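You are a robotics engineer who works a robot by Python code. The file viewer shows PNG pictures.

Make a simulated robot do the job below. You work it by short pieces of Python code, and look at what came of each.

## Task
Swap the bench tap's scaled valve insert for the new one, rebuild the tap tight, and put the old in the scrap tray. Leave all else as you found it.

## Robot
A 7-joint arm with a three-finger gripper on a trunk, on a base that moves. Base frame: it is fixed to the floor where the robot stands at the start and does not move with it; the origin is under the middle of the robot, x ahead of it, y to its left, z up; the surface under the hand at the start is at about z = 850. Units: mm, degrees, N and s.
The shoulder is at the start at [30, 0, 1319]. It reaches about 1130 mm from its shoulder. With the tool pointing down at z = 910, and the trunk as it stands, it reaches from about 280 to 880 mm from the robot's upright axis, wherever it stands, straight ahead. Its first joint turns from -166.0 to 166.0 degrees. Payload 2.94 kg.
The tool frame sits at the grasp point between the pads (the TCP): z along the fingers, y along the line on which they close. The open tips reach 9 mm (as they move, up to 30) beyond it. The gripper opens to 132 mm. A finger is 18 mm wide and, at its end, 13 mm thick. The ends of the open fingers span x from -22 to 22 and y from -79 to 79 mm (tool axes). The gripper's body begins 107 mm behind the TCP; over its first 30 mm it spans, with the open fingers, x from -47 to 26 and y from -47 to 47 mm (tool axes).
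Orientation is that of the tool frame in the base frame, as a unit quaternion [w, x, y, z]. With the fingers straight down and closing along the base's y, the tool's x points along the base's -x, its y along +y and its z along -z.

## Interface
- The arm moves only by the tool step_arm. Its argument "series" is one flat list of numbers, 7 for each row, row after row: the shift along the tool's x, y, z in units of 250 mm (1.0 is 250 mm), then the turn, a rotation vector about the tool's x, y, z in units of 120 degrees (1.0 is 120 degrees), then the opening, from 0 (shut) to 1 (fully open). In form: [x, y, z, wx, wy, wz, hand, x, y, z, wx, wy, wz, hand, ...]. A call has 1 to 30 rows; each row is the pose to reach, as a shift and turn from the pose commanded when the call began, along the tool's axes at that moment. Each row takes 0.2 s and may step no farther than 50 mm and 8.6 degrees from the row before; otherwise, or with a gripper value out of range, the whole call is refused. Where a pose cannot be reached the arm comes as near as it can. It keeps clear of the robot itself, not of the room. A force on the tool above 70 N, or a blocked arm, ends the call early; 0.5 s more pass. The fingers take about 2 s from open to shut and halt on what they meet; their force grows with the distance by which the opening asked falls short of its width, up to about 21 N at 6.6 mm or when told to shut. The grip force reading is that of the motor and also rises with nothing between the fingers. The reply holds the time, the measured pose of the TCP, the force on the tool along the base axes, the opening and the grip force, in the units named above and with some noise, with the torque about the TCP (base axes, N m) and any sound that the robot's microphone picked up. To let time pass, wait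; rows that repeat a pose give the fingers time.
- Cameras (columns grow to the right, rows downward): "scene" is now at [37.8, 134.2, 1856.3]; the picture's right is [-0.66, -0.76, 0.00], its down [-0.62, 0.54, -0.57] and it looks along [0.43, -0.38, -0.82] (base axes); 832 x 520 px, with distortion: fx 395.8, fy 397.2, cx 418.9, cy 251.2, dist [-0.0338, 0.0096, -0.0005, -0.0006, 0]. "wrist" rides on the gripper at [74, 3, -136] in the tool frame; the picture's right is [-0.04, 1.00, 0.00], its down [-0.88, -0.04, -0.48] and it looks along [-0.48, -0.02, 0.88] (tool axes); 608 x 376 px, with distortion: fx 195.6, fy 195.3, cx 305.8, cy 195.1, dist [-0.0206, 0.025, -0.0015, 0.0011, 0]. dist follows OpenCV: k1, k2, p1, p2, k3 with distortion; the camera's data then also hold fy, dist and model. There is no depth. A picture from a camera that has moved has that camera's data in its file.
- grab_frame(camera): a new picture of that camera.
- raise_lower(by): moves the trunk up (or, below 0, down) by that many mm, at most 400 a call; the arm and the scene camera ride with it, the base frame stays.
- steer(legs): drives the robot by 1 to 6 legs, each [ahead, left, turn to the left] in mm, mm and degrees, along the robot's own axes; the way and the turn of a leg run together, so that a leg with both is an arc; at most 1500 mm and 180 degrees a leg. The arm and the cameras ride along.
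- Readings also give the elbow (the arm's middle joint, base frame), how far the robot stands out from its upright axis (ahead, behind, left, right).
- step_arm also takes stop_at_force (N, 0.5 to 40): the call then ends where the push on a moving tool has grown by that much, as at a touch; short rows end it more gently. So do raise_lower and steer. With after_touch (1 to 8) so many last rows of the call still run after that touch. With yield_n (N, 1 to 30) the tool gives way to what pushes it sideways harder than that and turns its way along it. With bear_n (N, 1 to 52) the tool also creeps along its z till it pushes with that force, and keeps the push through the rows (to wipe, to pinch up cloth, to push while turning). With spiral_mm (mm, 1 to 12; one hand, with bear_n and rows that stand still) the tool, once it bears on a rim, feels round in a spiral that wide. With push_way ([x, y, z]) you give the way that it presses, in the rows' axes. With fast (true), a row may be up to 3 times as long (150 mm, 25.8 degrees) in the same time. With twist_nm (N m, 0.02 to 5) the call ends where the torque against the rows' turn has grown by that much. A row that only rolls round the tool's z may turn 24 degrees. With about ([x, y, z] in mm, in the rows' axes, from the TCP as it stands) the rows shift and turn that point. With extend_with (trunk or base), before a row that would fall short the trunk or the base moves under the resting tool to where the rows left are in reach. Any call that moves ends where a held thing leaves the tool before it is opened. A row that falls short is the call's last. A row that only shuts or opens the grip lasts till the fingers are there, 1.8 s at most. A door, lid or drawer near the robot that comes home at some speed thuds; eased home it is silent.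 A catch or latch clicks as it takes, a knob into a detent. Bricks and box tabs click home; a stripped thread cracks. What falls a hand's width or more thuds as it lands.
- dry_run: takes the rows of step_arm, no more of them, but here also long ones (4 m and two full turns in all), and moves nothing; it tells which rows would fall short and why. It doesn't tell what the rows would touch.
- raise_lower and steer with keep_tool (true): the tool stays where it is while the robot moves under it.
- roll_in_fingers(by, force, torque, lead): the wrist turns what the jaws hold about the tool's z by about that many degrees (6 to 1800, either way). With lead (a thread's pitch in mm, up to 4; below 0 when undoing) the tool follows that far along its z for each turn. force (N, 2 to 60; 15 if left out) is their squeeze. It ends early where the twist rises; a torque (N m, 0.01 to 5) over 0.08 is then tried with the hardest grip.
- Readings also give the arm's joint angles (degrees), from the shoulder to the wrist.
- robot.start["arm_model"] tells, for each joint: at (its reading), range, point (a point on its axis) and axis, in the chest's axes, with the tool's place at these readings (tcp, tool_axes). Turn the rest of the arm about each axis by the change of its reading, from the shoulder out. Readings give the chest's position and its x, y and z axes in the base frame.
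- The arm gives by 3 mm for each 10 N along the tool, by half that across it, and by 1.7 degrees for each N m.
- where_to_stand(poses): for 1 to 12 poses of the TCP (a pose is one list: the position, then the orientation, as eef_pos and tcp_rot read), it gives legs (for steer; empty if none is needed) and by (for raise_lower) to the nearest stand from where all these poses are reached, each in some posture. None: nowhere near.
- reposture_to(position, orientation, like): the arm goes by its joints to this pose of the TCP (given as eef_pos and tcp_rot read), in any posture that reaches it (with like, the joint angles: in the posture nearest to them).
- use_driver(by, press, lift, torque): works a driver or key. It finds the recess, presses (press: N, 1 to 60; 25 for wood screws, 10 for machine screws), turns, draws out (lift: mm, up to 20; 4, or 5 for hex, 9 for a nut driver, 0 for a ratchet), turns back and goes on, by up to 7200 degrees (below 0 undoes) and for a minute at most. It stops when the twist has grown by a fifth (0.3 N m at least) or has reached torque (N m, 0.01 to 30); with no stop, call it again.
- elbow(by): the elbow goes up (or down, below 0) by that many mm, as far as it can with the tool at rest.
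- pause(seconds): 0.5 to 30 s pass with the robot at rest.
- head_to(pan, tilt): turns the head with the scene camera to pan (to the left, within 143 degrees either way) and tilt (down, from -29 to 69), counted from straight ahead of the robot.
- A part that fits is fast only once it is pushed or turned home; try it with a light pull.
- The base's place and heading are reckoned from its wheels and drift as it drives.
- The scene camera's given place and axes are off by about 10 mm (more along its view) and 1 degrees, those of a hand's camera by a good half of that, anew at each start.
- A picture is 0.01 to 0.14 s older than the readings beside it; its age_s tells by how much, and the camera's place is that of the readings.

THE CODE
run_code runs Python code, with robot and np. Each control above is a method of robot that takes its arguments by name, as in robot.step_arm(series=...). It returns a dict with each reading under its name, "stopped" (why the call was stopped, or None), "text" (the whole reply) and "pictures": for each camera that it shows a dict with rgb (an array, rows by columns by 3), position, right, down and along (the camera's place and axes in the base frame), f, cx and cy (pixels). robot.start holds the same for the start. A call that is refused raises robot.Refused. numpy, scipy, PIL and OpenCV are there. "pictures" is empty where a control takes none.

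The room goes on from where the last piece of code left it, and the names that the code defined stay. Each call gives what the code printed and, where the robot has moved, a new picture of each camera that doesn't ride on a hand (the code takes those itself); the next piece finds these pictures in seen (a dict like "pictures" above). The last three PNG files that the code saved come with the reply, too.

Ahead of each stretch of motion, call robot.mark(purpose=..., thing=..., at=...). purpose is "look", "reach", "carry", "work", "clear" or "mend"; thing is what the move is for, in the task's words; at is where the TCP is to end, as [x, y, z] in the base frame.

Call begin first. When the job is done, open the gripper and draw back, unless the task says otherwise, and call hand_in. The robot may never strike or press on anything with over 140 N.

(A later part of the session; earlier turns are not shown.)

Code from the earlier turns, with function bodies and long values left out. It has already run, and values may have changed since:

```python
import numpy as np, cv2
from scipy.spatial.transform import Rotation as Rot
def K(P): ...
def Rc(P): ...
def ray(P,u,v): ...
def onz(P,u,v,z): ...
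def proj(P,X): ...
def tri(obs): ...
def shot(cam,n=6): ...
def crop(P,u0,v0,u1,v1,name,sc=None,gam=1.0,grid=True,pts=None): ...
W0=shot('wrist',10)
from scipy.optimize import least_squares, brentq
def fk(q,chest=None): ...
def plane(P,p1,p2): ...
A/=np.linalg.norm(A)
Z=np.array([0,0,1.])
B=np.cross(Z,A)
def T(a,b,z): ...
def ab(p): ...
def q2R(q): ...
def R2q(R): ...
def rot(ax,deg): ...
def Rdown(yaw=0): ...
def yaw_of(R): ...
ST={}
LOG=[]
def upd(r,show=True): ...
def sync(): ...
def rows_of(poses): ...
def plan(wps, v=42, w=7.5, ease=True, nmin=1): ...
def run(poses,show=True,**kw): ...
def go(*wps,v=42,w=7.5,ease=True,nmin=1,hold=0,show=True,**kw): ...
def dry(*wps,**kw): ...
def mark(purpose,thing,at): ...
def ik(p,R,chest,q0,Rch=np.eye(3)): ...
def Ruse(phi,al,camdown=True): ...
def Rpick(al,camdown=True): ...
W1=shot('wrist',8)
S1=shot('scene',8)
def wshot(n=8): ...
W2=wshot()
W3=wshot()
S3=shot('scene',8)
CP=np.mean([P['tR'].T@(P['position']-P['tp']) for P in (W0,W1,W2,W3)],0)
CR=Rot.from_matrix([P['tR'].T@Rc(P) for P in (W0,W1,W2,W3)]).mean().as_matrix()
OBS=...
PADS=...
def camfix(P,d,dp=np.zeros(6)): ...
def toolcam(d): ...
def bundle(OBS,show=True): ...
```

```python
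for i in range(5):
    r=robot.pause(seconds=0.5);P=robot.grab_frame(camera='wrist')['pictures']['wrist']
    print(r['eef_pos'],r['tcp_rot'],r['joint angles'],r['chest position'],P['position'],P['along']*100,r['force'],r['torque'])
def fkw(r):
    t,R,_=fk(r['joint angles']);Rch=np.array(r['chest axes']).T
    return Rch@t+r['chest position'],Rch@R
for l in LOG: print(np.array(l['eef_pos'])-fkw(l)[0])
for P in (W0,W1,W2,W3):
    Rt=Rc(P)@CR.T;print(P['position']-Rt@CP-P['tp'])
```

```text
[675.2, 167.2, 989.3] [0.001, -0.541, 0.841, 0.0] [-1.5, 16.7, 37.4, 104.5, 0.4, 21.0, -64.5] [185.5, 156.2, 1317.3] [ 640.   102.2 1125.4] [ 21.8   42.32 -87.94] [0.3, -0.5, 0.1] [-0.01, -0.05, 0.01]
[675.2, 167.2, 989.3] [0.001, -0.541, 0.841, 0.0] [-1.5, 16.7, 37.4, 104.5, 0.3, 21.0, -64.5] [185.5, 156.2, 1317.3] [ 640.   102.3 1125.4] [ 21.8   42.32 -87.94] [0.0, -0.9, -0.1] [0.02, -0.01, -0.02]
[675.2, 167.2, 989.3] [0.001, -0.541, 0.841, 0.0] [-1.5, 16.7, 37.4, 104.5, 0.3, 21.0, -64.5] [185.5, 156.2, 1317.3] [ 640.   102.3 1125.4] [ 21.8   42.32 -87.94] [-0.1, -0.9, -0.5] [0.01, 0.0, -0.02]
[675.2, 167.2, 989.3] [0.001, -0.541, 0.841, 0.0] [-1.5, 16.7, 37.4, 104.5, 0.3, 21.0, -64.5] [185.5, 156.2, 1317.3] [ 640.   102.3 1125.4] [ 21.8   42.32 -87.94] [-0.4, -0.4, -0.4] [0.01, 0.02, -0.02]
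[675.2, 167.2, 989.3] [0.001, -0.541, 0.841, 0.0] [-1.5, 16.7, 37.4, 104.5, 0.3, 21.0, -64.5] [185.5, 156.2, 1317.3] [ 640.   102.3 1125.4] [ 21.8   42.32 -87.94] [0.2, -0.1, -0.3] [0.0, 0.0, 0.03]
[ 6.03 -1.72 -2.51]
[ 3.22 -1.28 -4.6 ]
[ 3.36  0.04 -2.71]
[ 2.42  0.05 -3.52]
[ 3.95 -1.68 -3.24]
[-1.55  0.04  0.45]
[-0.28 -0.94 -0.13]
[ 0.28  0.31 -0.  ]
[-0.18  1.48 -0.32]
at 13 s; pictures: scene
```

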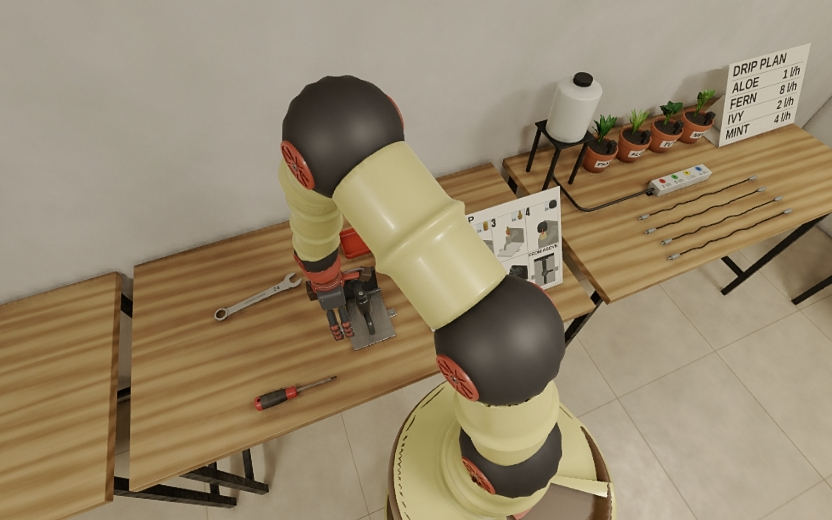

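```python
SOBS=[(S1,dict(FL=(353.6,350.3),FR=(395.9,334.8),tL=(342.3,329.3),tR=(391.5,312.0),sc=(360.1,292.9),rR=(372.6,266.0),fR=(374.2,269.0),rL=(332.2,279.0),fL=(333.6,282.6),iL=(340.3,303.0))),
(S3,dict(FL=(353.6,350.3)))][:1]
OBS0=[(W0,dict(sc=(546,272.5)))]
def tapmodel(t):
    a0,b0,psi,zp,hw,front,back,th,zt,zs,tw,ta,ztab=t
    e1=rot(Z,psi)@A;e2=rot(Z,psi)@B;o=T(a0,b0,0)
    f=lambda x,y,z:o+x*e1+y*e2+z*Z
    return dict(FL=f(-front,hw,zp),FR=f(-front,-hw,zp),iL=f(back,hw,zp),iR=f(back,-hw,zp),fL=f(back,hw,zt),fR=f(back,-hw,zt),rL=f(back+th,hw,zt),rR=f(back+th,-hw,zt),sc=f(0,0,zs),tL=f(ta,tw,ztab),tR=f(ta,-tw,ztab))
TAP=np.array([604,321,0,855,59,69,86,13,955,1007,72,0,853.])
def scfix(P,e):
    Q=dict(P);R=Rc(P);R2=R@Rot.from_rotvec(np.radians(e[3:])).as_matrix()
    Q['position']=P['position']+R@e[:3];Q['right'],Q['down'],Q['along']=R2.T;return Q
def bundle2(show=True):
    tm=tapmodel(TAP)
    allo=OBS+SOBS
    names=sorted({k for _,o in allo for k in o if k not in tm and sum(k in oo for _,oo in allo)>1})
    X0=np.array([tri([(P,*o[k]) for P,o in allo if k in o])[0] for k in names]).reshape(-1,3)
    nv=len(OBS);npad=len(PADS);idx=np.cumsum([6,6,13,npad+3,6*nv])
    def f(x):
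        d,e,t,pz,dp,X=np.split(x,idx);dp=dp.reshape(-1,6)
        M=tapmodel(t);M.update(zip(names,X.reshape(-1,3)))
        r=[d[:3]/4,d[3:]/.5,e[:3]/12,e[3:]/1,(dp[:,:3]/.3).ravel(),(dp[:,3:]/.08).ravel(),[(pz[-3]-9)/1,(pz[-2]-13)/.7,pz[-1]/.7]]
        for (P,o),k in zip(OBS,dp):
            ks=[k_ for k_ in o if k_ in M];r.append(((proj(camfix(P,d,k),[M[k_] for k_ in ks])-np.array([o[k_] for k_ in ks]).squeeze())/.35).ravel())
        for P,o in SOBS:
            ks=[k_ for k_ in o if k_ in M];r.append(((proj(scfix(P,e),[M[k_] for k_ in ks])-np.array([o[k_] for k_ in ks]).squeeze())/.4).ravel())
        Q=toolcam(d);hw,c,dy=pz[-3:]
        for (g,uv),z in zip(PADS,pz):
            h=g/2+dy;Y=[[hw,-h,z],[-hw,-h,z],[c+hw,h,z],[c-hw,h,z],[-c+hw,h,z],[-c-hw,h,z]]
            r.append(((proj(Q,Y)-np.array(uv))/.5).ravel())
        return np.concatenate(r)
    s=least_squares(f,np.r_[np.zeros(12),TAP,[20]*npad,9,13,0,np.zeros(6*nv),X0.ravel()],loss='soft_l1',f_scale=2)
    sd=np.split(np.sqrt(np.diag(np.linalg.inv(s.jac.T@s.jac))),idx);d,e,t,pz,dp,X=np.split(s.x,idx)
    M=tapmodel(t);M.update(zip(names,X.reshape(-1,3)))
    if show:
        print('d',d,sd[0],'rms',np.sqrt(np.mean(s.fun**2)));print('scene',e,sd[1]);print('tap',t,'\n sd',sd[2]);print('pads',pz,sd[3]);print(dp.reshape(-1,6))
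        for k,q in zip(names,sd[5].reshape(-1,3)):print(k,ab(M[k]),q)
        for (P,o),k in zip(OBS,dp.reshape(-1,6)): print({n:tuple((proj(camfix(P,d,k),M[n])-o[n]).round(1).tolist()) for n in o if n in M})
    return d,e,t,M
D,E,TAP,PT=bundle2()
```

```text
d [-3.76 -4.57  0.42 -0.45  0.24  0.45] [0.57 0.51 3.89 0.1  0.15 0.13] rms 0.8167629726153888
scene [  6.1   10.54 -13.77   0.7   -1.09  -0.11] [7.45 8.05 7.32 0.42 0.4  0.28]
tap [ 603.96  321.29    0.29  850.59   59.31   68.94   86.66   13.04  954.23 1006.16   72.32    0.29  849.47] 
 sd [0.74 0.5  0.17 4.52 0.4  0.78 0.89 0.27 4.19 4.34 0.61 0.78 4.82]
pads [27.61 18.79  8.54 12.83  0.11] [4.05 4.   0.15 0.18 0.34]
[[ 0.25  0.25  0.03  0.02 -0.07  0.03]
 [ 0.02 -0.2  -0.08 -0.03  0.   -0.05]
 [-0.26 -0.04  0.05 -0.02  0.04 -0.01]]
{'FR': (-0.2, -0.2), 'FL': (-0.2, -0.0), 'tR': (0.2, 0.5), 'tL': (0.2, 0.2), 'rR': (0.7, 0.4), 'fR': (0.5, -0.4), 'rL': (-0.3, 0.1), 'fL': (0.3, 0.1), 'sc': (0.1, -0.1), 'iR': (-0.5, -0.3), 'iL': (-0.1, 0.3)}
{'FR': (0.4, 0.0), 'FL': (-0.2, -0.1), 'tR': (-0.1, -0.1), 'tL': (-0.4, 0.3), 'rL': (0.0, -0.4), 'fL': (-0.1, 0.0), 'sc': (-0.1, 0.0)}
{'FR': (0.0, -0.0), 'FL': (-0.2, -0.1), 'tR': (0.4, 0.1), 'tL': (0.2, 0.1), 'rR': (-0.3, -0.1), 'fR': (-0.1, 0.3), 'rL': (0.7, -0.1), 'fL': (-0.0, -0.0), 'sc': (0.0, -0.1), 'iR': (0.2, -0.0), 'iL': (-0.0, -0.2)}
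at 13 s; pictures: none, as the robot has not moved
```

```python
PADS.append((131.9,[(227.9,177.9),(232.3,197.5),(394.2,154.2),(390.7,174.8),(389.2,184.5),(386.2,200.8)]))
D,E,TAP,PT=bundle2()
crop(S3,245,365,345,420,'s1.png')
crop(W3,340,200,410,290,'w.png')
```

```text
d [-3.95 -4.57  0.43 -0.42  0.22  0.57] [0.53 0.48 3.89 0.09 0.14 0.11] rms 0.8342637493921745
scene [  5.45  10.51 -13.71   0.68  -1.05  -0.03] [7.38 8.05 7.31 0.42 0.4  0.27]
tap [ 603.99  321.34    0.18  850.61   59.29   69.01   86.58   13.04  954.23 1006.16   72.3     0.19  849.57] 
 sd [0.71 0.47 0.15 4.52 0.4  0.77 0.89 0.27 4.19 4.33 0.61 0.77 4.82]
pads [27.34 18.56  9.62  8.54 12.77  0.06] [4.04 4.   3.97 0.13 0.16 0.33]
[[ 0.22  0.27  0.02  0.02 -0.06  0.03]
 [-0.   -0.18 -0.09 -0.03  0.01 -0.04]
 [-0.2  -0.08  0.06 -0.01  0.03 -0.01]]
{'FR': (-0.2, -0.2), 'FL': (-0.2, -0.0), 'tR': (0.1, 0.5), 'tL': (0.2, 0.2), 'rR': (0.7, 0.4), 'fR': (0.5, -0.4), 'rL': (-0.2, 0.0), 'fL': (0.3, 0.1), 'sc': (0.2, -0.1), 'iR': (-0.5, -0.3), 'iL': (-0.1, 0.3)}
{'FR': (0.4, -0.0), 'FL': (-0.2, -0.1), 'tR': (-0.1, -0.1), 'tL': (-0.4, 0.3), 'rL': (0.0, -0.3), 'fL': (-0.1, 0.0), 'sc': (-0.1, 0.0)}
{'FR': (0.0, 0.0), 'FL': (-0.2, -0.1), 'tR': (0.4, 0.1), 'tL': (0.2, 0.1), 'rR': (-0.3, -0.1), 'fR': (-0.1, 0.3), 'rL': (0.6, -0.1), 'fL': (-0.0, -0.0), 'sc': (-0.0, -0.1), 'iR': (0.2, -0.0), 'iL': (-0.1, -0.1)}
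s1.png origin 245 365 scale 14
w.png origin 340 200 scale 12
at 13 s; pictures: s1.png, w.png
```

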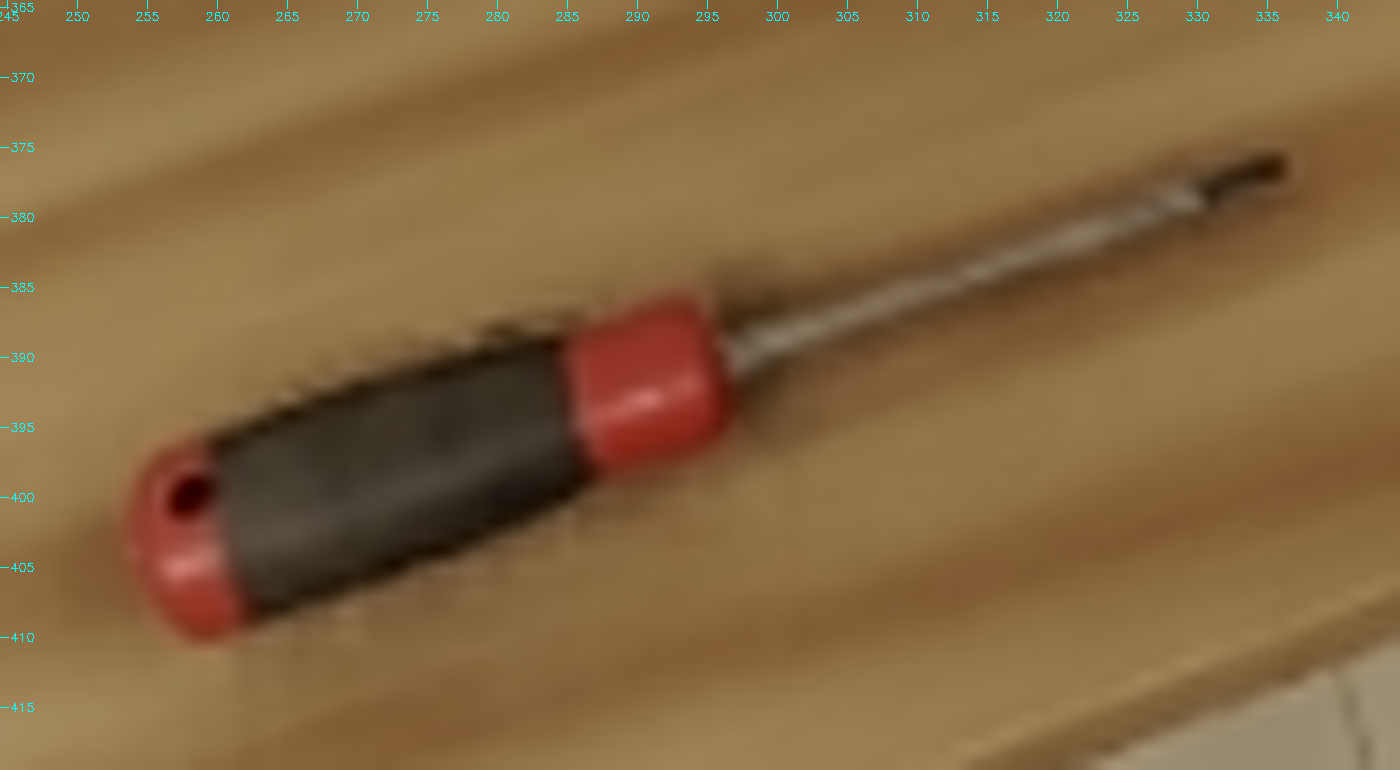

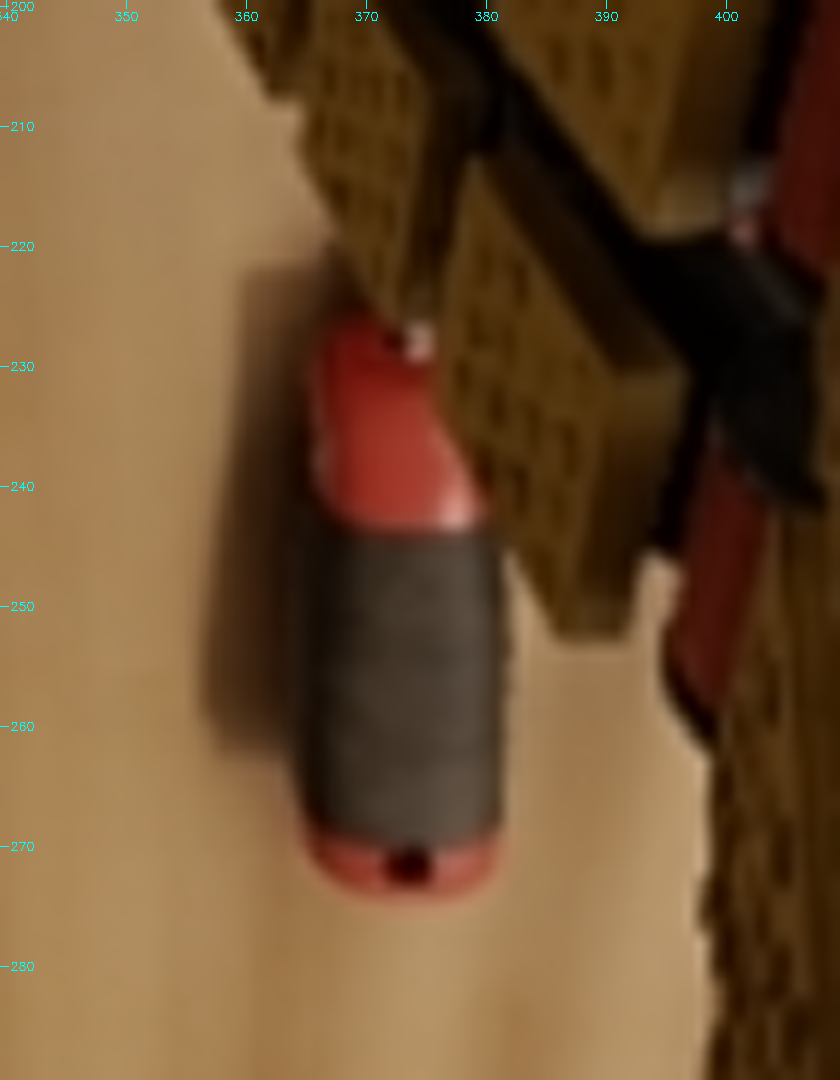

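```python
OBS[0][1].update(dtip=(389.6,70.1),dhole=(509.2,83.9),dblk=(399,70.9))
OBS[2][1].update(dhole=(373.6,271.6))
SOBS[0][1].update(dtip=(336.5,376.2),dhole=(258.1,399.9),dblk=(330.4,378.2))
D,E,TAP,PT=bundle2()
def cam(P): return camfix(P,D)
def scam(P): return scfix(P,E)
for z in (860,864):
  print(z,[ab(onz(scam(S3),*uv,z)) for uv in [(253.6,403.8),(296.2,390.4),(336.5,376.2),(272.5,391),(276,404.3)]])
  print(z,[ab(onz(cam(W1),*uv,z)) for uv in [(389.6,70.1),(449,77)]],[ab(onz(cam(W3),*uv,z)) for uv in [(364,255),(382,255)]])
def meas(P=None):
    if P is None:P=robot.grab_frame(camera='wrist')['pictures']['wrist']
    Rt=Rc(P)@CR.T;return P['position']-Rt@CP,Rt
p,R=meas();print(ab(p),ab(ST['cp']),np.degrees(Rot.from_matrix(R@ST['cR'].T).as_rotvec()))
```

```text
d [-3.88 -4.47  0.57 -0.43  0.19  0.56] [0.52 0.47 3.9  0.09 0.14 0.11] rms 0.8061076313919806
scene [  3.79  10.16 -15.97   0.64  -0.92   0.19] [7.14 7.9  6.62 0.41 0.38 0.21]
tap [ 603.97  321.31    0.16  850.11   59.37   68.99   86.76   13.05  953.89 1005.99   72.41    0.31  848.96] 
 sd [0.71 0.46 0.15 4.44 0.38 0.77 0.85 0.27 4.16 4.32 0.58 0.76 4.73]
pads [27.59 18.8   9.84  8.54 12.78  0.1 ] [4.03 4.   3.97 0.13 0.16 0.33]
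[[ 0.21  0.28  0.01  0.01 -0.06  0.05]
 [-0.01 -0.19 -0.08 -0.03  0.01 -0.05]
 [-0.19 -0.08  0.07 -0.01  0.04 -0.02]]
dblk [483.13 459.09 850.44] [0.75 1.41 5.03]
dhole [485.5  635.95 873.57] [0.93 2.31 4.6 ]
dtip [483.57 443.43 847.88] [0.73 1.32 5.07]
{'FR': (-0.1, -0.2), 'FL': (-0.1, -0.0), 'tR': (0.2, 0.5), 'tL': (0.3, 0.2), 'rR': (0.7, 0.4), 'fR': (0.5, -0.4), 'rL': (-0.2, 0.1), 'fL': (0.3, 0.2), 'sc': (0.2, -0.1), 'iR': (-0.5, -0.3), 'iL': (-0.1, 0.4), 'dtip': (-0.1, -0.1), 'dhole': (-0.1, -0.1), 'dblk': (-0.1, -0.1)}
{'FR': (0.4, -0.0), 'FL': (-0.1, -0.1), 'tR': (-0.1, -0.1), 'tL': (-0.4, 0.3), 'rL': (0.0, -0.3), 'fL': (-0.1, 0.0), 'sc': (-0.1, 0.0)}
{'FR': (0.0, 0.0), 'FL': (-0.2, -0.1), 'tR': (0.4, 0.1), 'tL': (0.2, 0.1), 'rR': (-0.3, -0.1), 'fR': (-0.1, 0.3), 'rL': (0.6, -0.1), 'fL': (-0.0, -0.0), 'sc': (-0.0, -0.1), 'iR': (0.2, -0.0), 'iL': (-0.0, -0.2), 'dhole': (-0.0, 0.1)}
860 [array([485.09, 651.61, 860.  ]), array([479.73, 545.82, 860.  ]), array([478.17, 441.74, 860.  ]), array([499.76, 602.28, 860.  ]), array([463.94, 599.47, 860.  ])]
860 [array([484.77, 438.93, 860.  ]), array([483.41, 542.7 , 860.  ])] [array([500.37, 603.85, 860.  ]), array([466.77, 608.71, 860.  ])]
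864 [array([483.52, 650.42, 864.  ]), array([478.18, 545.05, 864.  ]), array([476.63, 441.39, 864.  ]), array([498.13, 601.29, 864.  ]), array([462.45, 598.49, 864.  ])]
864 [array([485.2 , 437.48, 864.  ]), array([483.86, 540.19, 864.  ])] [array([501.47, 599.5 , 864.  ]), array([468.37, 604.29, 864.  ])]
[578.63 384.91 988.86] [578. 385. 990.] [-0.05 -0.13  0.16]
at 13 s; pictures: none, as the robot has not moved
```

```python
CH=np.array(ST['r']['chest position']);RCH=np.array(ST['r']['chest axes']).T
for al in (78,70):
    q=np.array([-12,27,27,96,-50,80,-26.])
    for phi in [-90,-105,-120,-135,-150,-180,-90,-75,-60,-45,-30,-15]:
        R=Ruse(phi,al,False);p=T(604,321,1171)-R[:,2]*17
        q,e=ik(p,R,CH,q,RCH);print(al,phi,q.round(0),round(e,1),ab(fk(q)[2][5]+CH).round(0))
Rp=Rpick(82,False)
print(ik(T(484,612,885),Rp,CH,np.array([-30,45,32,82,-10,40,120.]),RCH))
dry((T(530,500,990),Rdown(0),70),(T(484,620,935),Rp,60))
for phi in (-135,-90,-45,-30):
    R=Ruse(phi,78,False);p=T(604,321,1171)-R[:,2]*17
    print(phi,robot.where_to_stand(poses=[[float(x) for x in list(p)+R2q(R)]])['text'])
```

```text
78 -90 [-20.  37.  25.  88. -49.  98. -23.] 0.0 [ 603.  602. 1233.]
78 -105 [-15.  43.  22.  80. -41. 106. -23.] 0.0 [ 675.  593. 1233.]
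78 -120 [-10.  50.  15.  75. -32. 113. -21.] 0.0 [ 742.  565. 1233.]
78 -135 [ -5.  64. -11.  85. -23. 115. -15.] 9.7 [ 792.  521. 1242.]
78 -150 [  0.  63. -11.  83. -13. 115.  -9.] 25.3 [ 824.  462. 1256.]
78 -180 [ 12.  63. -11.  83.   9. 115.   6.] 28.7 [ 861.  317. 1259.]
78 -90 [-20.  52.  -5. 105. -49.  96. -21.] 0.0 [ 603.  602. 1233.]
78 -75 [-24.  47.  -2. 114. -59.  88. -18.] 0.0 [ 531.  592. 1233.]
78 -60 [-28.  42.   1. 124. -71.  82. -13.] 0.0 [ 463.  564. 1232.]
78 -45 [-29.  37.   4. 133. -85.  78.  -6.] 0.0 [ 406.  520. 1232.]
78 -30 [ -29.   34.    8.  141. -103.   78.    3.] 0.0 [ 362.  462. 1232.]
78 -15 [ -23.   30.   14.  147. -124.   84.   10.] 0.0 [ 334.  394. 1231.]
70 -90 [-19.  32.  25.  90. -47.  92. -25.] 0.0 [ 603.  591. 1271.]
70 -105 [-15.  38.  22.  82. -38. 100. -24.] 0.0 [ 672.  582. 1271.]
70 -120 [-10.  44.  19.  75. -30. 107. -21.] 0.0 [ 737.  556. 1272.]
70 -135 [ -5.  49.  13.  72. -21. 113. -16.] 0.0 [ 792.  513. 1272.]
70 -150 [  1.  63. -11.  81. -12. 115.  -9.] 1.9 [ 833.  458. 1273.]
70 -180 [ 12.  63. -11.  81.   8. 115.   6.] 5.1 [ 867.  323. 1276.]
70 -90 [-19.  47.  -4. 107. -47.  90. -23.] 0.0 [ 603.  591. 1271.]
70 -75 [-23.  42.  -2. 116. -57.  82. -21.] 0.0 [ 533.  582. 1271.]
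70 -60 [-26.  36.   1. 125. -69.  75. -17.] 0.0 [ 469.  555. 1271.]
70 -45 [-28.  31.   4. 134. -84.  71. -11.] 0.0 [ 414.  512. 1270.]
70 -30 [ -27.   27.    8.  142. -103.   69.   -3.] 0.0 [ 371.  456. 1270.]
70 -15 [ -21.   21.   15.  147. -125.   72.    3.] 0.0 [ 345.  391. 1270.]
(array([-32.32,  37.1 ,  36.  ,  85.92, -10.52,  27.56, 151.38]), np.float64(0.00010285699458458118))
25 every row is in reach
-135 legs: [[75.0, 0.0, 0.0]]
by: 0.0
-90 legs: []
by: 0.0
-45 legs: []
by: 0.0
-30 legs: []
by: 0.0
at 13 s; pictures: scene
```

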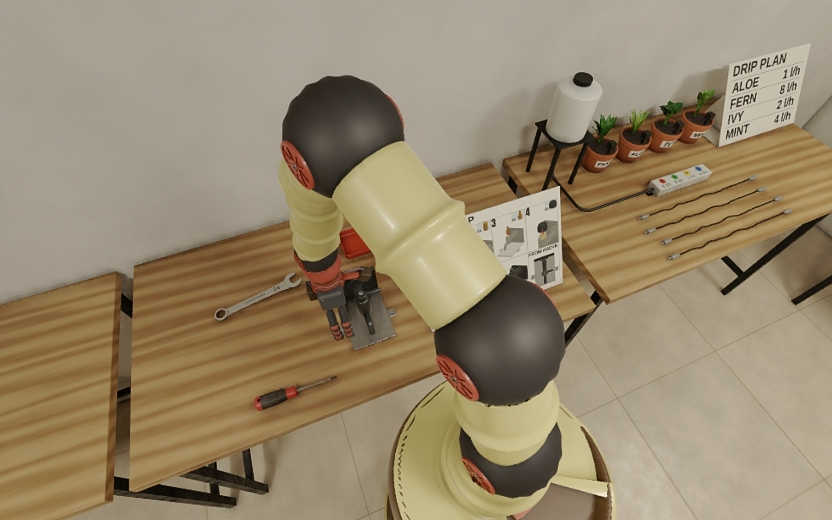

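```python
def upd(r,show=True):
    ST['r']=r;ST['ep']=np.array(r['eef_pos'],float);ST['q']=np.array(r['joint angles'],float)
    P=robot.grab_frame(camera='wrist')['pictures']['wrist'];ST['p'],ST['R']=meas(P)
    l={k:v for k,v in r.items() if k!='pictures'};l['cam']=P['position'];l['camR']=Rc(P);LOG.append(l)
    if show:
        std={'time_s','eef_pos','tcp_rot','force','torque','opening','finger_force','joint angles','elbow','trunk travel left (down, up)','robot x, y, heading','stands out','chest position','chest axes','head pan, tilt','pictures','text','stopped','arm_model',"joints allow a turn about the tool's z of"}
        print('t',r['time_s'],'abz',ab(ST['p']),'(eef',ab(ST['ep']-ST['p']).round(1),') yaw %.1f'%yaw_of(ST['R']),'zax',ab(ST['R'][:,2]*57.3),'F',ab(r['force']),'M',ab(r['torque']),'open',r['opening'],'ff',r['finger_force'],'q',ST['q'].round(0),'stop',r['stopped'],{k:v for k,v in r.items() if k not in std})
    return r
Rp=Rpick(80,False)
G0=T(484,612,861)
mark('reach','screwdriver',G0-Rp[:,2]*19)
go((T(535,500,985),Rdown(0),70),(G0-Rp[:,2]*70,Rp,58))
W4=wshot()
crop(W4,200,100,420,310,'w.png',gam=.8)
```

```text
t 18.7 abz [482.37 626.08 930.14] (eef [ 1.2 -1.7  0.8] ) yaw -90.0 zax [  0.29  -9.87 -56.44] F [ 0.07 -0.5   0.1 ] M [-0.01 -0.03  0.  ] open 57.8 ff 0.1 q [-34.  31.  39.  84. -11.  34. 153.] stop None {}
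w.png origin 200 100 scale 5
at 19 s; pictures: scene, w.png
```

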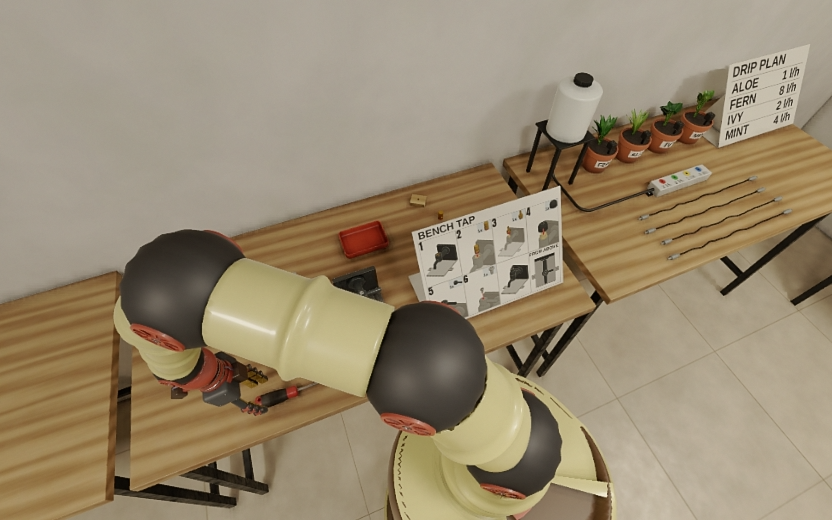

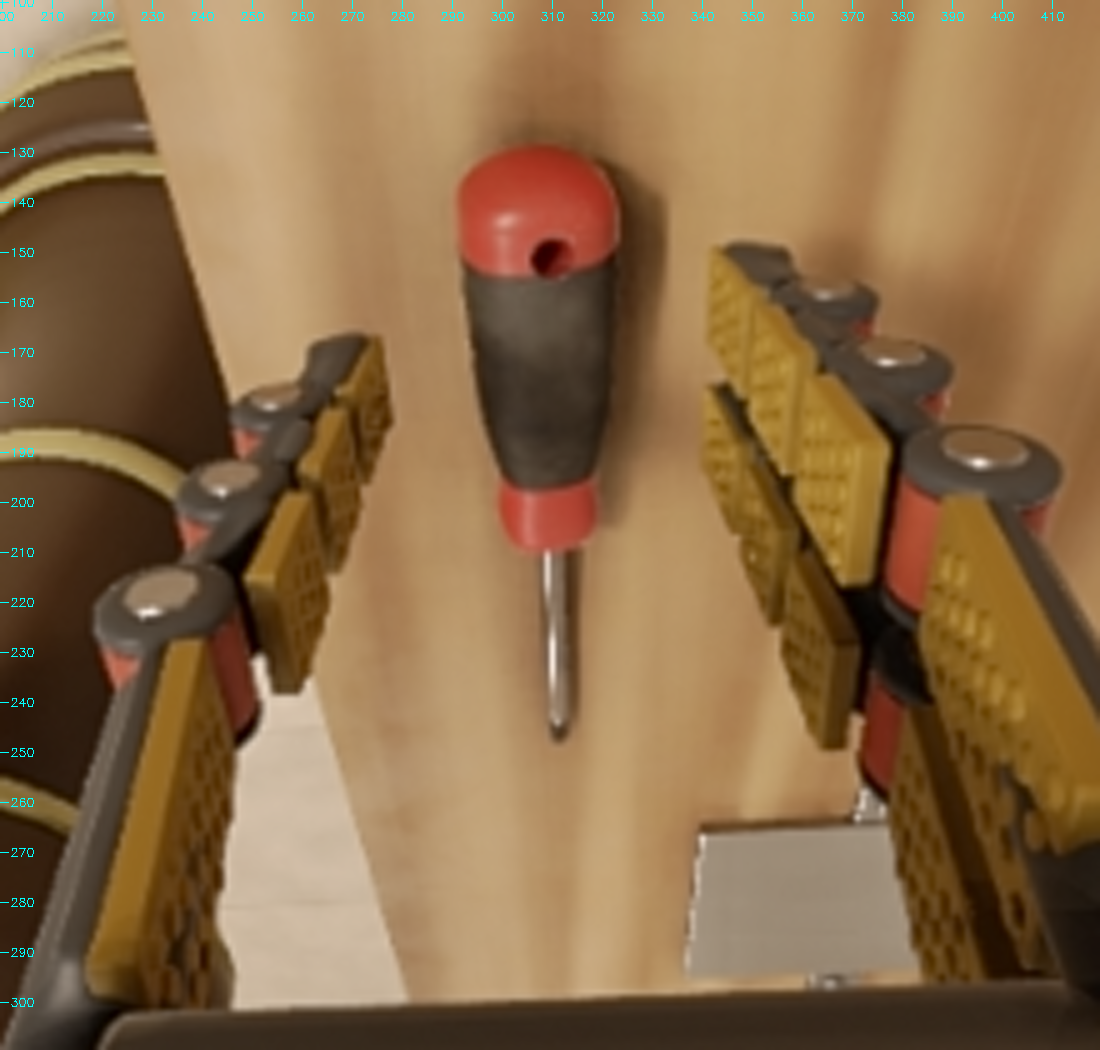

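```python
S4=shot('scene',8)
OBS.append((W4,dict(dtip=(311.3,247.6),dhole=(309.6,151.2),FL=(339.3,264.3),FR=(336.5,294.7))))
PADS.append((57.8,[(275.3,166.8),(278.2,184.2),(341.3,149),(340.8,167.5),(340,176.5),(339.5,191.8)]))
D,E,TAP,PT=bundle2()
def edge(P,p0,p1,ch=None,sig=.6):
    # strongest colour edge between two pixels (sub-pixel)
    from scipy.ndimage import map_coordinates,gaussian_filter1d
    p0=np.array(p0,float);p1=np.array(p1,float);L=np.linalg.norm(p1-p0);n=int(L*10)+1;t=np.linspace(0,1,n)
    xy=p0[None]+t[:,None]*(p1-p0)[None]
    v=np.array([map_coordinates(P['rgb'][...,c],[xy[:,1],xy[:,0]],order=3,prefilter=True) for c in range(3)])
    if ch is not None: v=(np.array(ch)@v)[None]
    g=np.linalg.norm(gaussian_filter1d(v,sig*10,axis=1,order=1,mode='nearest'),axis=0);i=np.argmax(g[3:-3])+3
    return xy[i]
Q=cam(W4)
for v in (140,146,158,164,170,176,182,188,194,202):
    l=edge(W4,(286,v),(303,v));r_=edge(W4,(315,v),(326,v))
    pl,pr=onz(Q,*l,860),onz(Q,*r_,860);print(v,l,r_,ab((pl+pr)/2),np.linalg.norm(pl-pr).round(1))
crop(S4,395,180,465,235,'s1.png')
```

```text
d [-3.64 -4.83 -0.83 -0.42  0.33  0.49] [0.44 0.38 3.73 0.08 0.11 0.09] rms 0.8743270811152583
scene [  0.78   9.9  -13.05   0.63  -0.79   0.14] [6.9  7.8  5.3  0.4  0.37 0.19]
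tap [ 604.09  321.32    0.28  850.24   59.57   69.57   86.78   13.07  954.52 1006.39   72.35   -0.22  850.49] 
 sd [0.66 0.4  0.11 3.62 0.24 0.63 0.75 0.27 3.64 3.95 0.49 0.72 4.08]
pads [26.94 18.06  9.04 30.55  8.56 12.85  0.38] [3.9  3.86 3.84 3.94 0.11 0.14 0.26]
[[ 0.17  0.16  0.   -0.04 -0.03  0.05]
 [-0.04 -0.27 -0.1  -0.04  0.01 -0.04]
 [-0.38  0.11  0.08  0.03  0.04 -0.01]
 [ 0.22 -0.03  0.01 -0.   -0.03  0.06]]
dblk [482.62 458.13 853.68] [0.63 0.97 4.05]
dhole [484.82 632.8  878.16] [0.46 0.62 3.44]
dtip [482.8  442.31 851.66] [0.54 0.63 3.49]
{'FR': (-0.2, -0.3), 'FL': (-0.1, -0.1), 'tR': (0.2, 0.5), 'tL': (0.3, 0.2), 'rR': (0.7, 0.4), 'fR': (0.4, -0.3), 'rL': (-0.2, 0.1), 'fL': (0.4, 0.2), 'sc': (0.2, 0.0), 'iR': (-0.5, -0.3), 'iL': (-0.1, 0.4), 'dtip': (-0.1, -0.3), 'dhole': (-0.2, -0.0), 'dblk': (-0.1, -0.1)}
{'FR': (0.4, -0.1), 'FL': (-0.2, -0.2), 'tR': (-0.0, -0.1), 'tL': (-0.4, 0.4), 'rL': (0.0, -0.3), 'fL': (-0.1, 0.0), 'sc': (-0.1, -0.0)}
{'FR': (-0.0, 0.1), 'FL': (-0.3, -0.1), 'tR': (0.4, 0.1), 'tL': (0.2, 0.1), 'rR': (-0.3, -0.2), 'fR': (-0.1, 0.2), 'rL': (0.7, -0.1), 'fL': (0.1, -0.0), 'sc': (0.1, 0.0), 'iR': (0.1, -0.1), 'iL': (-0.1, -0.2), 'dhole': (0.3, 0.4)}
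{'dtip': (0.3, -0.1), 'dhole': (-0.0, -0.1), 'FL': (0.3, 1.1), 'FR': (0.0, -0.7)}
140 [290.9 140. ] [323. 140.] [482.71 636.47 860.  ] 33.2
146 [291.3 146. ] [323.6 146. ] [482.96 629.81 860.  ] 34.1
158 [292.1 158. ] [322.4 158. ] [482.16 615.71 860.  ] 33.4
164 [293.2 164. ] [323. 164.] [482.8  608.14 860.  ] 33.5
170 [294.1 170. ] [322.4 170. ] [482.66 600.28 860.  ] 32.6
176 [294.6 176. ] [322.3 176. ] [482.57 592.06 860.  ] 32.6
182 [295.7 182. ] [321.6 182. ] [482.48 583.45 860.  ] 31.2
188 [297.4 188. ] [319.8 188. ] [482.08 574.45 860.  ] 27.6
194 [299.6 194. ] [318.1 194. ] [482.03 564.99 860.  ] 23.4
202 [299.4 202. ] [324.9 202. ] [485.85 551.35 860.  ] 33.4
s1.png origin 395 180 scale 20
at 19 s; pictures: s1.png
```

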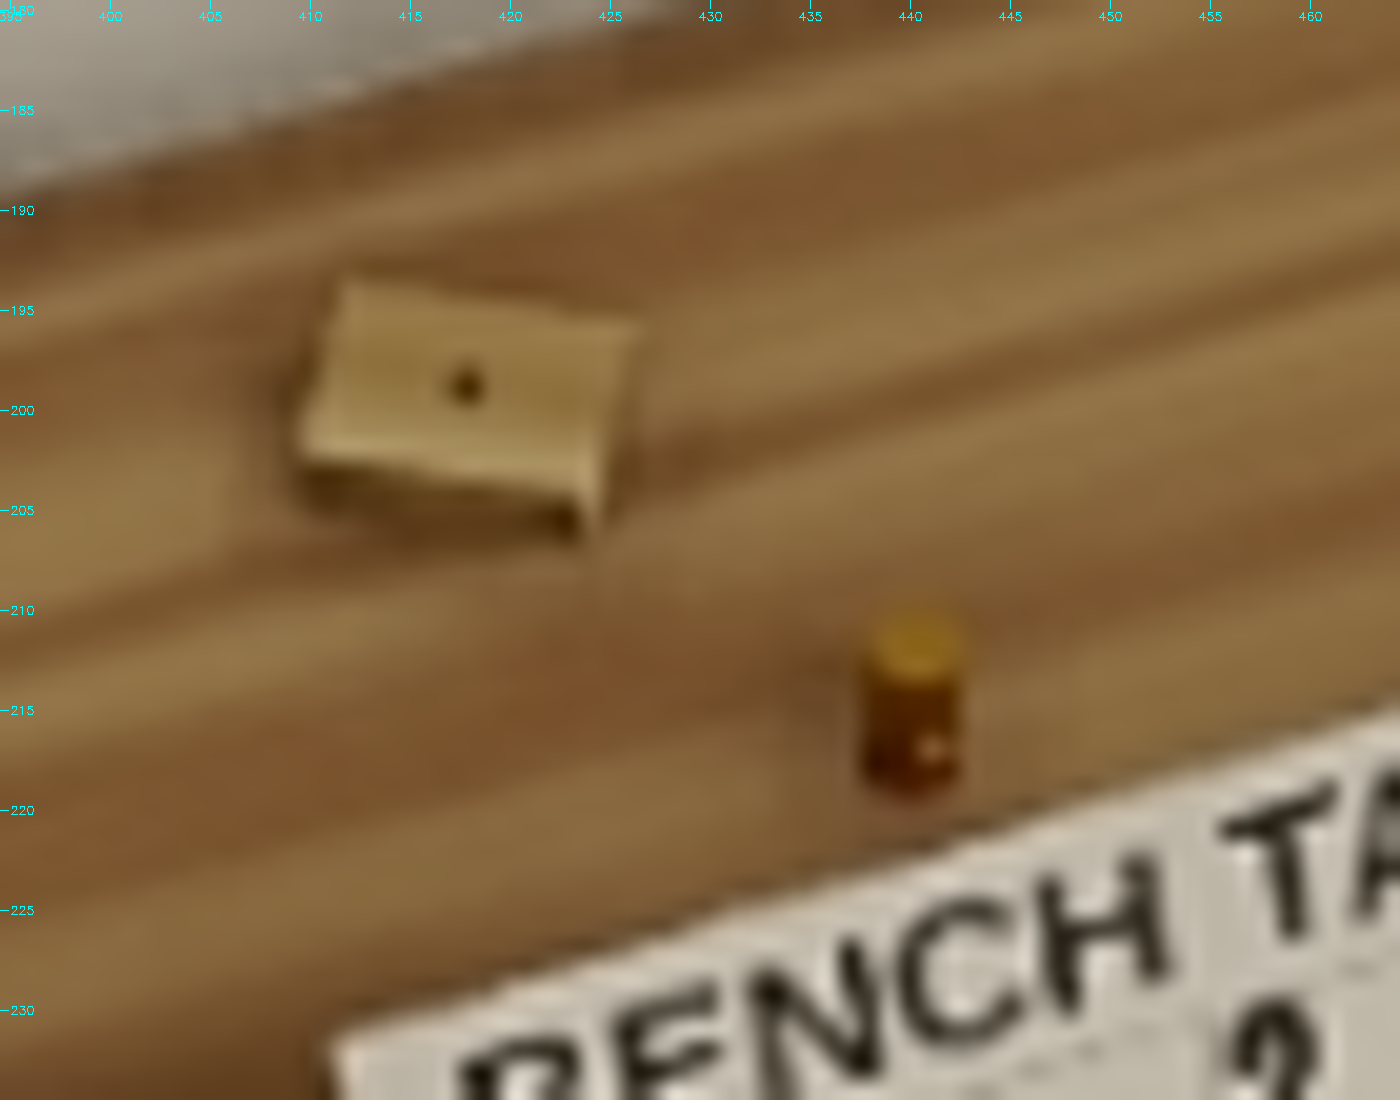

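```python
CP=np.array([74,3.3,-136.3])
D,E,TAP,PT=bundle2(False);print(D,TAP,[ab(PT[k]) for k in('dtip','dhole')])
ST['p'],ST['R']=meas();print(ab(ST['p']),ab(ST['cp']));sync()
tg=T(482.7,614.5,881.5)
mark('reach','screwdriver',tg)
go((tg-Rp[:,2]*6,Rp,46),v=25)
ps=[(tg+Rp[:,2]*s,Rp,46) for s in (-4.5,-3,-1.5,0,1.5,3,4.5)]
r=run(ps,stop_at_force=2.5)
print(r['text'])
```

```text
[-3.95 -3.92 -0.43 -0.4   0.24  0.51] [ 603.41  321.62    0.23  850.27   59.52   69.06   87.03   13.06  954.4  1007.11   72.25    0.17  850.57] [array([482.92, 442.57, 851.65]), array([485.23, 632.63, 878.11])]
[483.03 625.75 930.47] [484.   624.16 929.94]
t 20.0 abz [483.99 613.26 887.26] (eef [-0.3 -0.6  1.2] ) yaw -90.0 zax [ -0.29 -10.2  -56.38] F [0.47 0.17 0.2 ] M [ 0.05 -0.02 -0.01] open 45.8 ff 0.0 q [-33.  34.  41.  82. -12.  31. 153.] stop None {}
t 21.6 abz [483.82 612.47 882.61] (eef [ 1.1 -0.9  1.8] ) yaw -89.9 zax [ -0.28 -10.28 -56.37] F [ 0.41  0.04 -0.1 ] M [ 0.02  0.04 -0.01] open 45.8 ff 0.0 q [-33.  35.  41.  82. -12.  31. 153.] stop stopped in row 6: the force on the tool changed by as much as was asked; the commanded pose now lies on the row's line, as far along as the tool got {'stopped in row 6': "the force on the tool changed by as much as was asked; the commanded pose now lies on the row's line, as far along as the tool got"}
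time_s: 21.6
eef_pos: [662.6, 412.5, 884.4]
tcp_rot: [0.05, 0.814, 0.574, -0.074]
force: [0.4, -0.1, -0.1]
torque: [0.03, 0.03, -0.01]
opening: 45.8
finger_force: 0.0
joint angles: [-33.0, 35.0, 40.8, 81.6, -11.8, 31.1, 153.0]
elbow: [506.8, 350.1, 1518.5]
joints allow a turn about the tool's z of: [20.0, -320.0]
trunk travel left (down, up): [-382.0, 158.0]
robot x, y, heading: [178.7, 152.8, 0.1]
stands out: [564.0, 300.0, 378.0, 271.0]
chest position: [186.2, 160.4, 1317.5]
chest axes: [[1.0, -0.0044, -0.0047], [0.0043, 1.0, -0.0036], [0.0047, 0.0035, 1.0]]
head pan, tilt: [-41.0, 54.8]
stopped in row 6: the force on the tool changed by as much as was asked; the commanded pose now lies on the row's line, as far along as the tool got
at 22 s; pictures: scene
```

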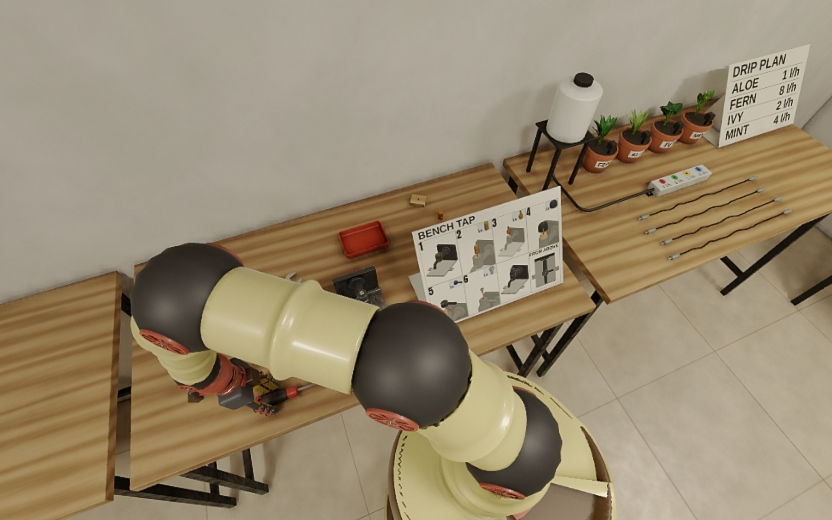

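```python
ZT=848.6
p=ST['cp']+Z*0.8-A*0.6
r=run([(p,ST['cR'],46),(p,ST['cR'],0),(p,ST['cR'],0)])
W5=wshot();SDPICK=(ST['p'].copy(),ST['R'].copy())
crop(W5,250,130,380,305,'w.png',gam=.8)
```

```text
t 22.8 abz [483.17 612.35 884.36] (eef [ 0.8 -1.7 -0.1] ) yaw -89.9 zax [ -0.3  -10.08 -56.41] F [ 0.09  0.03 -0.5 ] M [ 0.03 -0.02 -0.02] open 33.4 ff 21.3 q [-33.  35.  41.  82. -12.  31. 153.] stop None {'mean force': [-0.23, 0.01, -0.12]}
w.png origin 250 130 scale 6
at 23 s; pictures: scene, w.png
```

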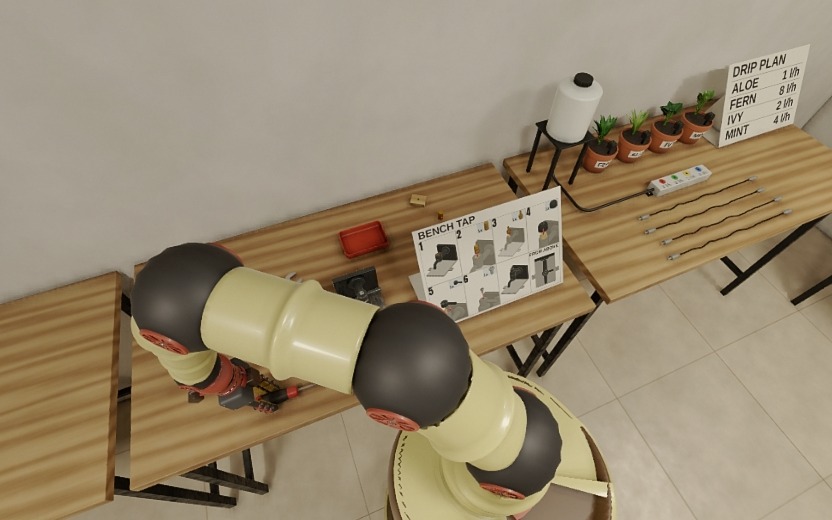

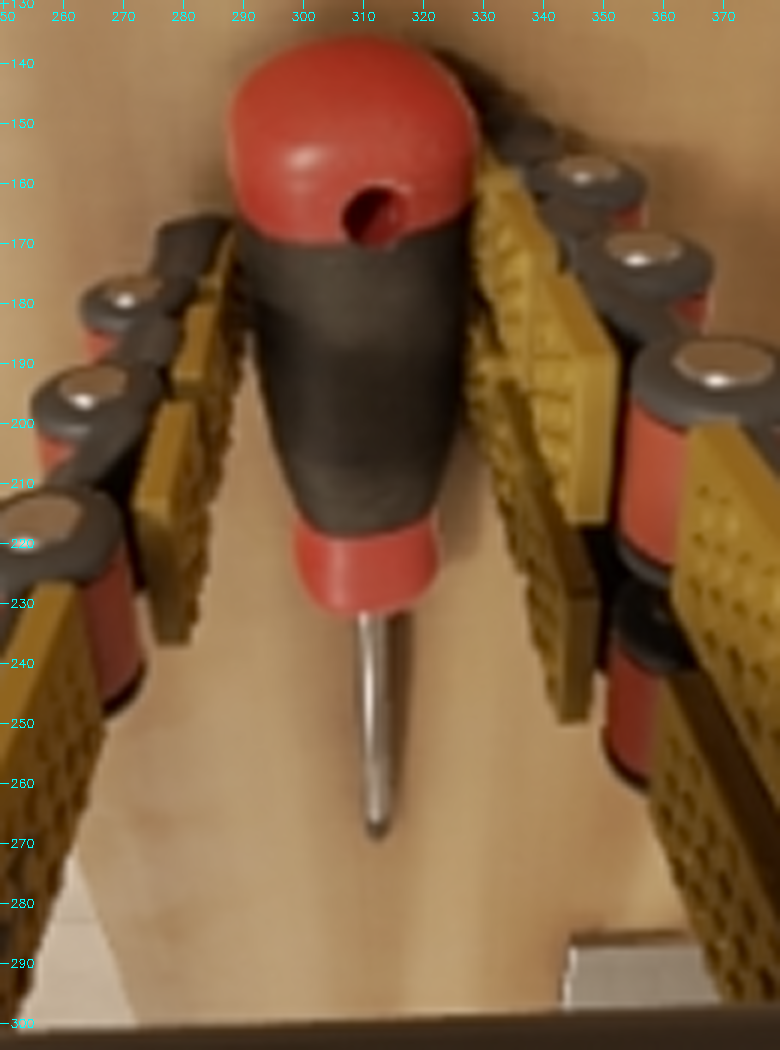

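```python
Q=cam(W5);tipw=onz(Q,312.0,269.0,851.65);print(ab(tipw),ab(onz(Q,311.6,165.6,878.1)))
tp,tR=meas(W5)
TIP=tR.T@(tipw-tp)
dw=-(B*np.cos(np.radians(4.3))+Z*np.sin(np.radians(4.3)))
hc=onz(Q,308.4,152,865);dw=dw+A*((tipw-hc)@A)/np.linalg.norm(tipw-hc);dw/=np.linalg.norm(dw)
DAX=tR.T@dw;print(TIP,DAX,np.degrees(np.arccos(DAX[2])))
def Rdrv(phi):
    # hand orientation with the driver's axis straight down, hand pointing to azimuth phi
    e=rot(Z,phi)@A;zt=np.array([0,0,1.]);u=zt-DAX*(zt@DAX);u/=np.linalg.norm(u)
    return np.array([-Z,e,np.cross(-Z,e)]).T@np.array([DAX,u,np.cross(DAX,u)])
def drv(tip,phi): R=Rdrv(phi);return tip-R@TIP,R
SC=PT['sc'].copy();print(ab(SC))
pu,Ru=drv(SC+Z*14,-90)
q0=ST['q'].copy();q1,_=ik(pu,Ru,CH,np.array([-20,37,25,88,-49,98,-23.]),RCH);print(q1)
wps=[(ST['cp']+Z*45,ST['cR'],0)]
for s,pp in ((.25,T(510,600,1020)),(.5,T(545,550,1110)),(.75,T(580,460,1175))):
    R=RCH@fk(q0+(q1-q0)*s)[1];wps.append((pp,R,0))
wps+=[(pu+B*35+Z*12,Ru,0),(pu,Ru,0)]
ps=plan(wps,v=40,w=7.5);print(len(ps))
q=q0
for p,R,g in ps[::2]:
    q,e=ik(p,R,CH,q,RCH);print(ab(p).round(0),ab(p+R@TIP).round(0),q.round(0),round(e,1))
dry(*wps)
```

```text
[481.77 439.13 851.65] [485.44 629.84 878.1 ]
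[-164.76   -1.53   62.69] [-0.97 -0.01  0.25] 75.56511067246022
[ 603.41  321.62 1007.11]
[-20.31  33.97  23.94  89.06 -48.59  97.26 -25.59]
30
[483. 612. 903.] [482. 439. 871.] [-33.  34.  40.  82. -11.  33. 152.] 0.0
[485. 612. 954.] [509. 439. 929.] [-33.  30.  37.  84. -10.  40. 142.] 0.0
[492. 609. 981.] [553. 445. 964.] [-33.  31.  34.  82. -11.  48. 129.] 0.0
[ 502.  604. 1001.] [598. 457. 989.] [-33.  32.  32.  81. -14.  54. 116.] 0.0
[ 512.  599. 1025.] [ 637.  476. 1012.] [-34.  33.  30.  80. -16.  61. 103.] 0.0
[ 522.  588. 1053.] [ 667.  491. 1031.] [-33.  34.  27.  79. -17.  68.  89.] 0.0
[ 532.  572. 1080.] [ 691.  504. 1044.] [-33.  35.  26.  78. -20.  74.  75.] 0.0
[ 543.  553. 1106.] [ 707.  515. 1053.] [-32.  34.  24.  79. -24.  78.  62.] 0.0
[ 554.  531. 1129.] [ 711.  513. 1050.] [-31.  35.  23.  79. -26.  84.  47.] 0.0
[ 565.  502. 1150.] [ 707.  500. 1046.] [-29.  35.  22.  80. -29.  88.  33.] 0.0
[ 576.  472. 1169.] [ 696.  481. 1040.] [-28.  34.  21.  82. -34.  91.  20.] 0.0
[ 586.  446. 1183.] [ 676.  455. 1033.] [-27.  35.  21.  83. -37.  94.   6.] 0.0
[ 596.  424. 1197.] [ 651.  425. 1030.] [-25.  36.  20.  83. -40.  98.  -8.] 0.0
[ 602.  397. 1207.] [ 621.  385. 1032.] [-24.  37.  20.  85. -44. 100. -21.] 0.0
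[ 604.  352. 1201.] [ 603.  332. 1025.] [-21.  35.  21.  89. -48.  98. -26.] 0.0
30 would fall short: row 29, 30 (row 29: joint 3, 7 at its end (1 is at the shoulder); short by 9.0 mm and 136.0 degrees; another posture of the arm reaches the last pose; with extend_with the robot looks for a place from which the rows are in reach)
at 23 s; pictures: scene
```

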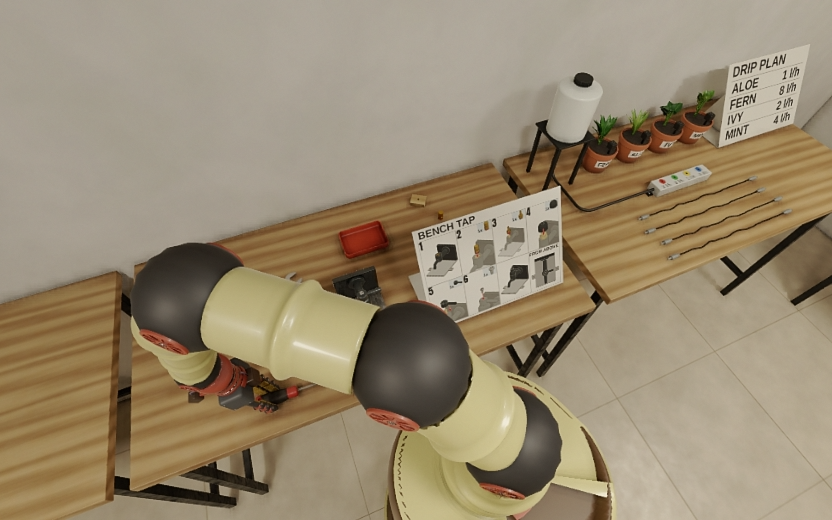

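```python
def rows_of(poses):
    p0,R0=ST['cp'],ST['cR'];out=[];prev=np.zeros(3)
    for p,R,g in poses:
        w=Rot.from_matrix(R0.T@R).as_rotvec();n=np.linalg.norm(w)
        if n>1e-6:
            w2=w*(n-2*np.pi)/n
            if np.linalg.norm(w2-prev)<np.linalg.norm(w-prev): w=w2
        prev=w
        out+=list(R0.T@(p-p0)/250)+list(np.degrees(w)/120)+[float(np.clip(g/132,0,1))]
    return [float(x) for x in out]
for k,uv4,uv5 in (('tip',(311.3,247.6),(312,269.1)),('hole',(309.6,151.2),(311.6,165.6)),('FL',(339.3,264.3),(344.3,285.3))):
    X,e=tri([(cam(W4),*uv4),(cam(W5),*uv5)]);print(k,ab(X),e)
print(ab(PT['FL']),proj(cam(W5),PT['FL']),proj(cam(W4),PT['FL']))
dry(*wps)
```

```text
tip [482.03 456.89 862.15] [array([-0.11, -0.  ]), array([0.13, 0.  ])]
hole [484.81 645.84 905.34] [array([ 0.15, -0.  ]), array([-0.2,  0. ])]
FL [531.93 394.28 855.96] [array([ 0.13, -0.02]), array([-0.15,  0.02])]
[534.11 380.86 850.27] [344.28 285.8 ] [339.69 265.45]
30 every row is in reach
at 23 s; pictures: scene
```

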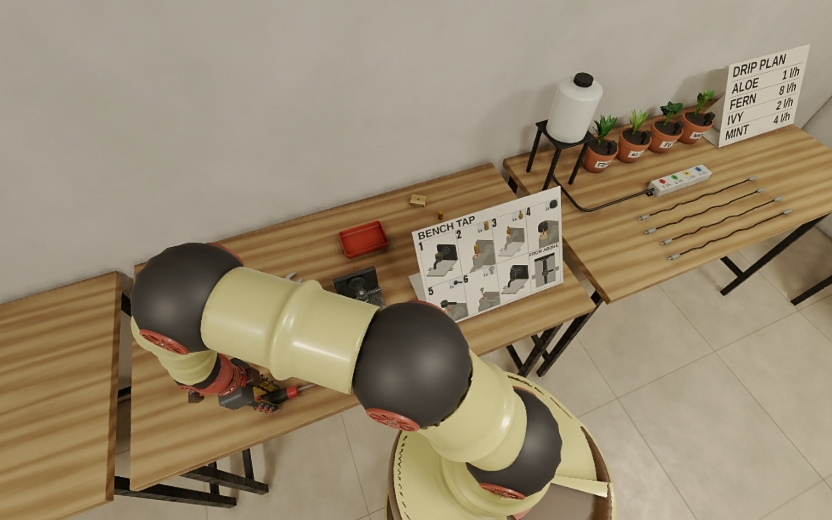

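```python
mark('carry','screwdriver to the lever screw',pu)
go(*wps,v=40,w=7.5)
W6=wshot(12);S6=shot('scene',12)
tp,tR=meas(W6);print(ab(tp+tR@TIP))
crop(W6,275,225,345,305,'w.png',gam=.8)
crop(S6,310,220,400,330,'s1.png',gam=.8,pts=[proj(scam(S6),tp+tR@TIP),proj(scam(S6),SC),proj(scam(S6),tp+tR@(TIP-100*DAX)),proj(scam(S6),tp+tR@(TIP-207*DAX))])
crop(W6,200,100,420,310,'w2.png',gam=.8)
```

```text
t 25.2 abz [ 508.47  600.53 1016.55] (eef [ 1.2  0.7 -1.6] ) yaw -47.4 zax [ -1.76 -23.4  -52.27] F [ 0.13 -0.38 -0.1 ] M [ 0.01  0.01 -0.01] open 0.0 ff 15.9 q [-34.  31.  31.  81. -15.  57. 108.] stop stopped in row 10: the held thing left the tool; the commanded pose is now the measured one {'stopped in row 10': 'the held thing left the tool; the commanded pose is now the measured one'}
[ 622.94  467.   1003.54]
w.png origin 275 225 scale 13
s1.png origin 310 220 scale 10
w2.png origin 200 100 scale 5
at 26 s; pictures: scene, w.png, s1.png, w2.png
```

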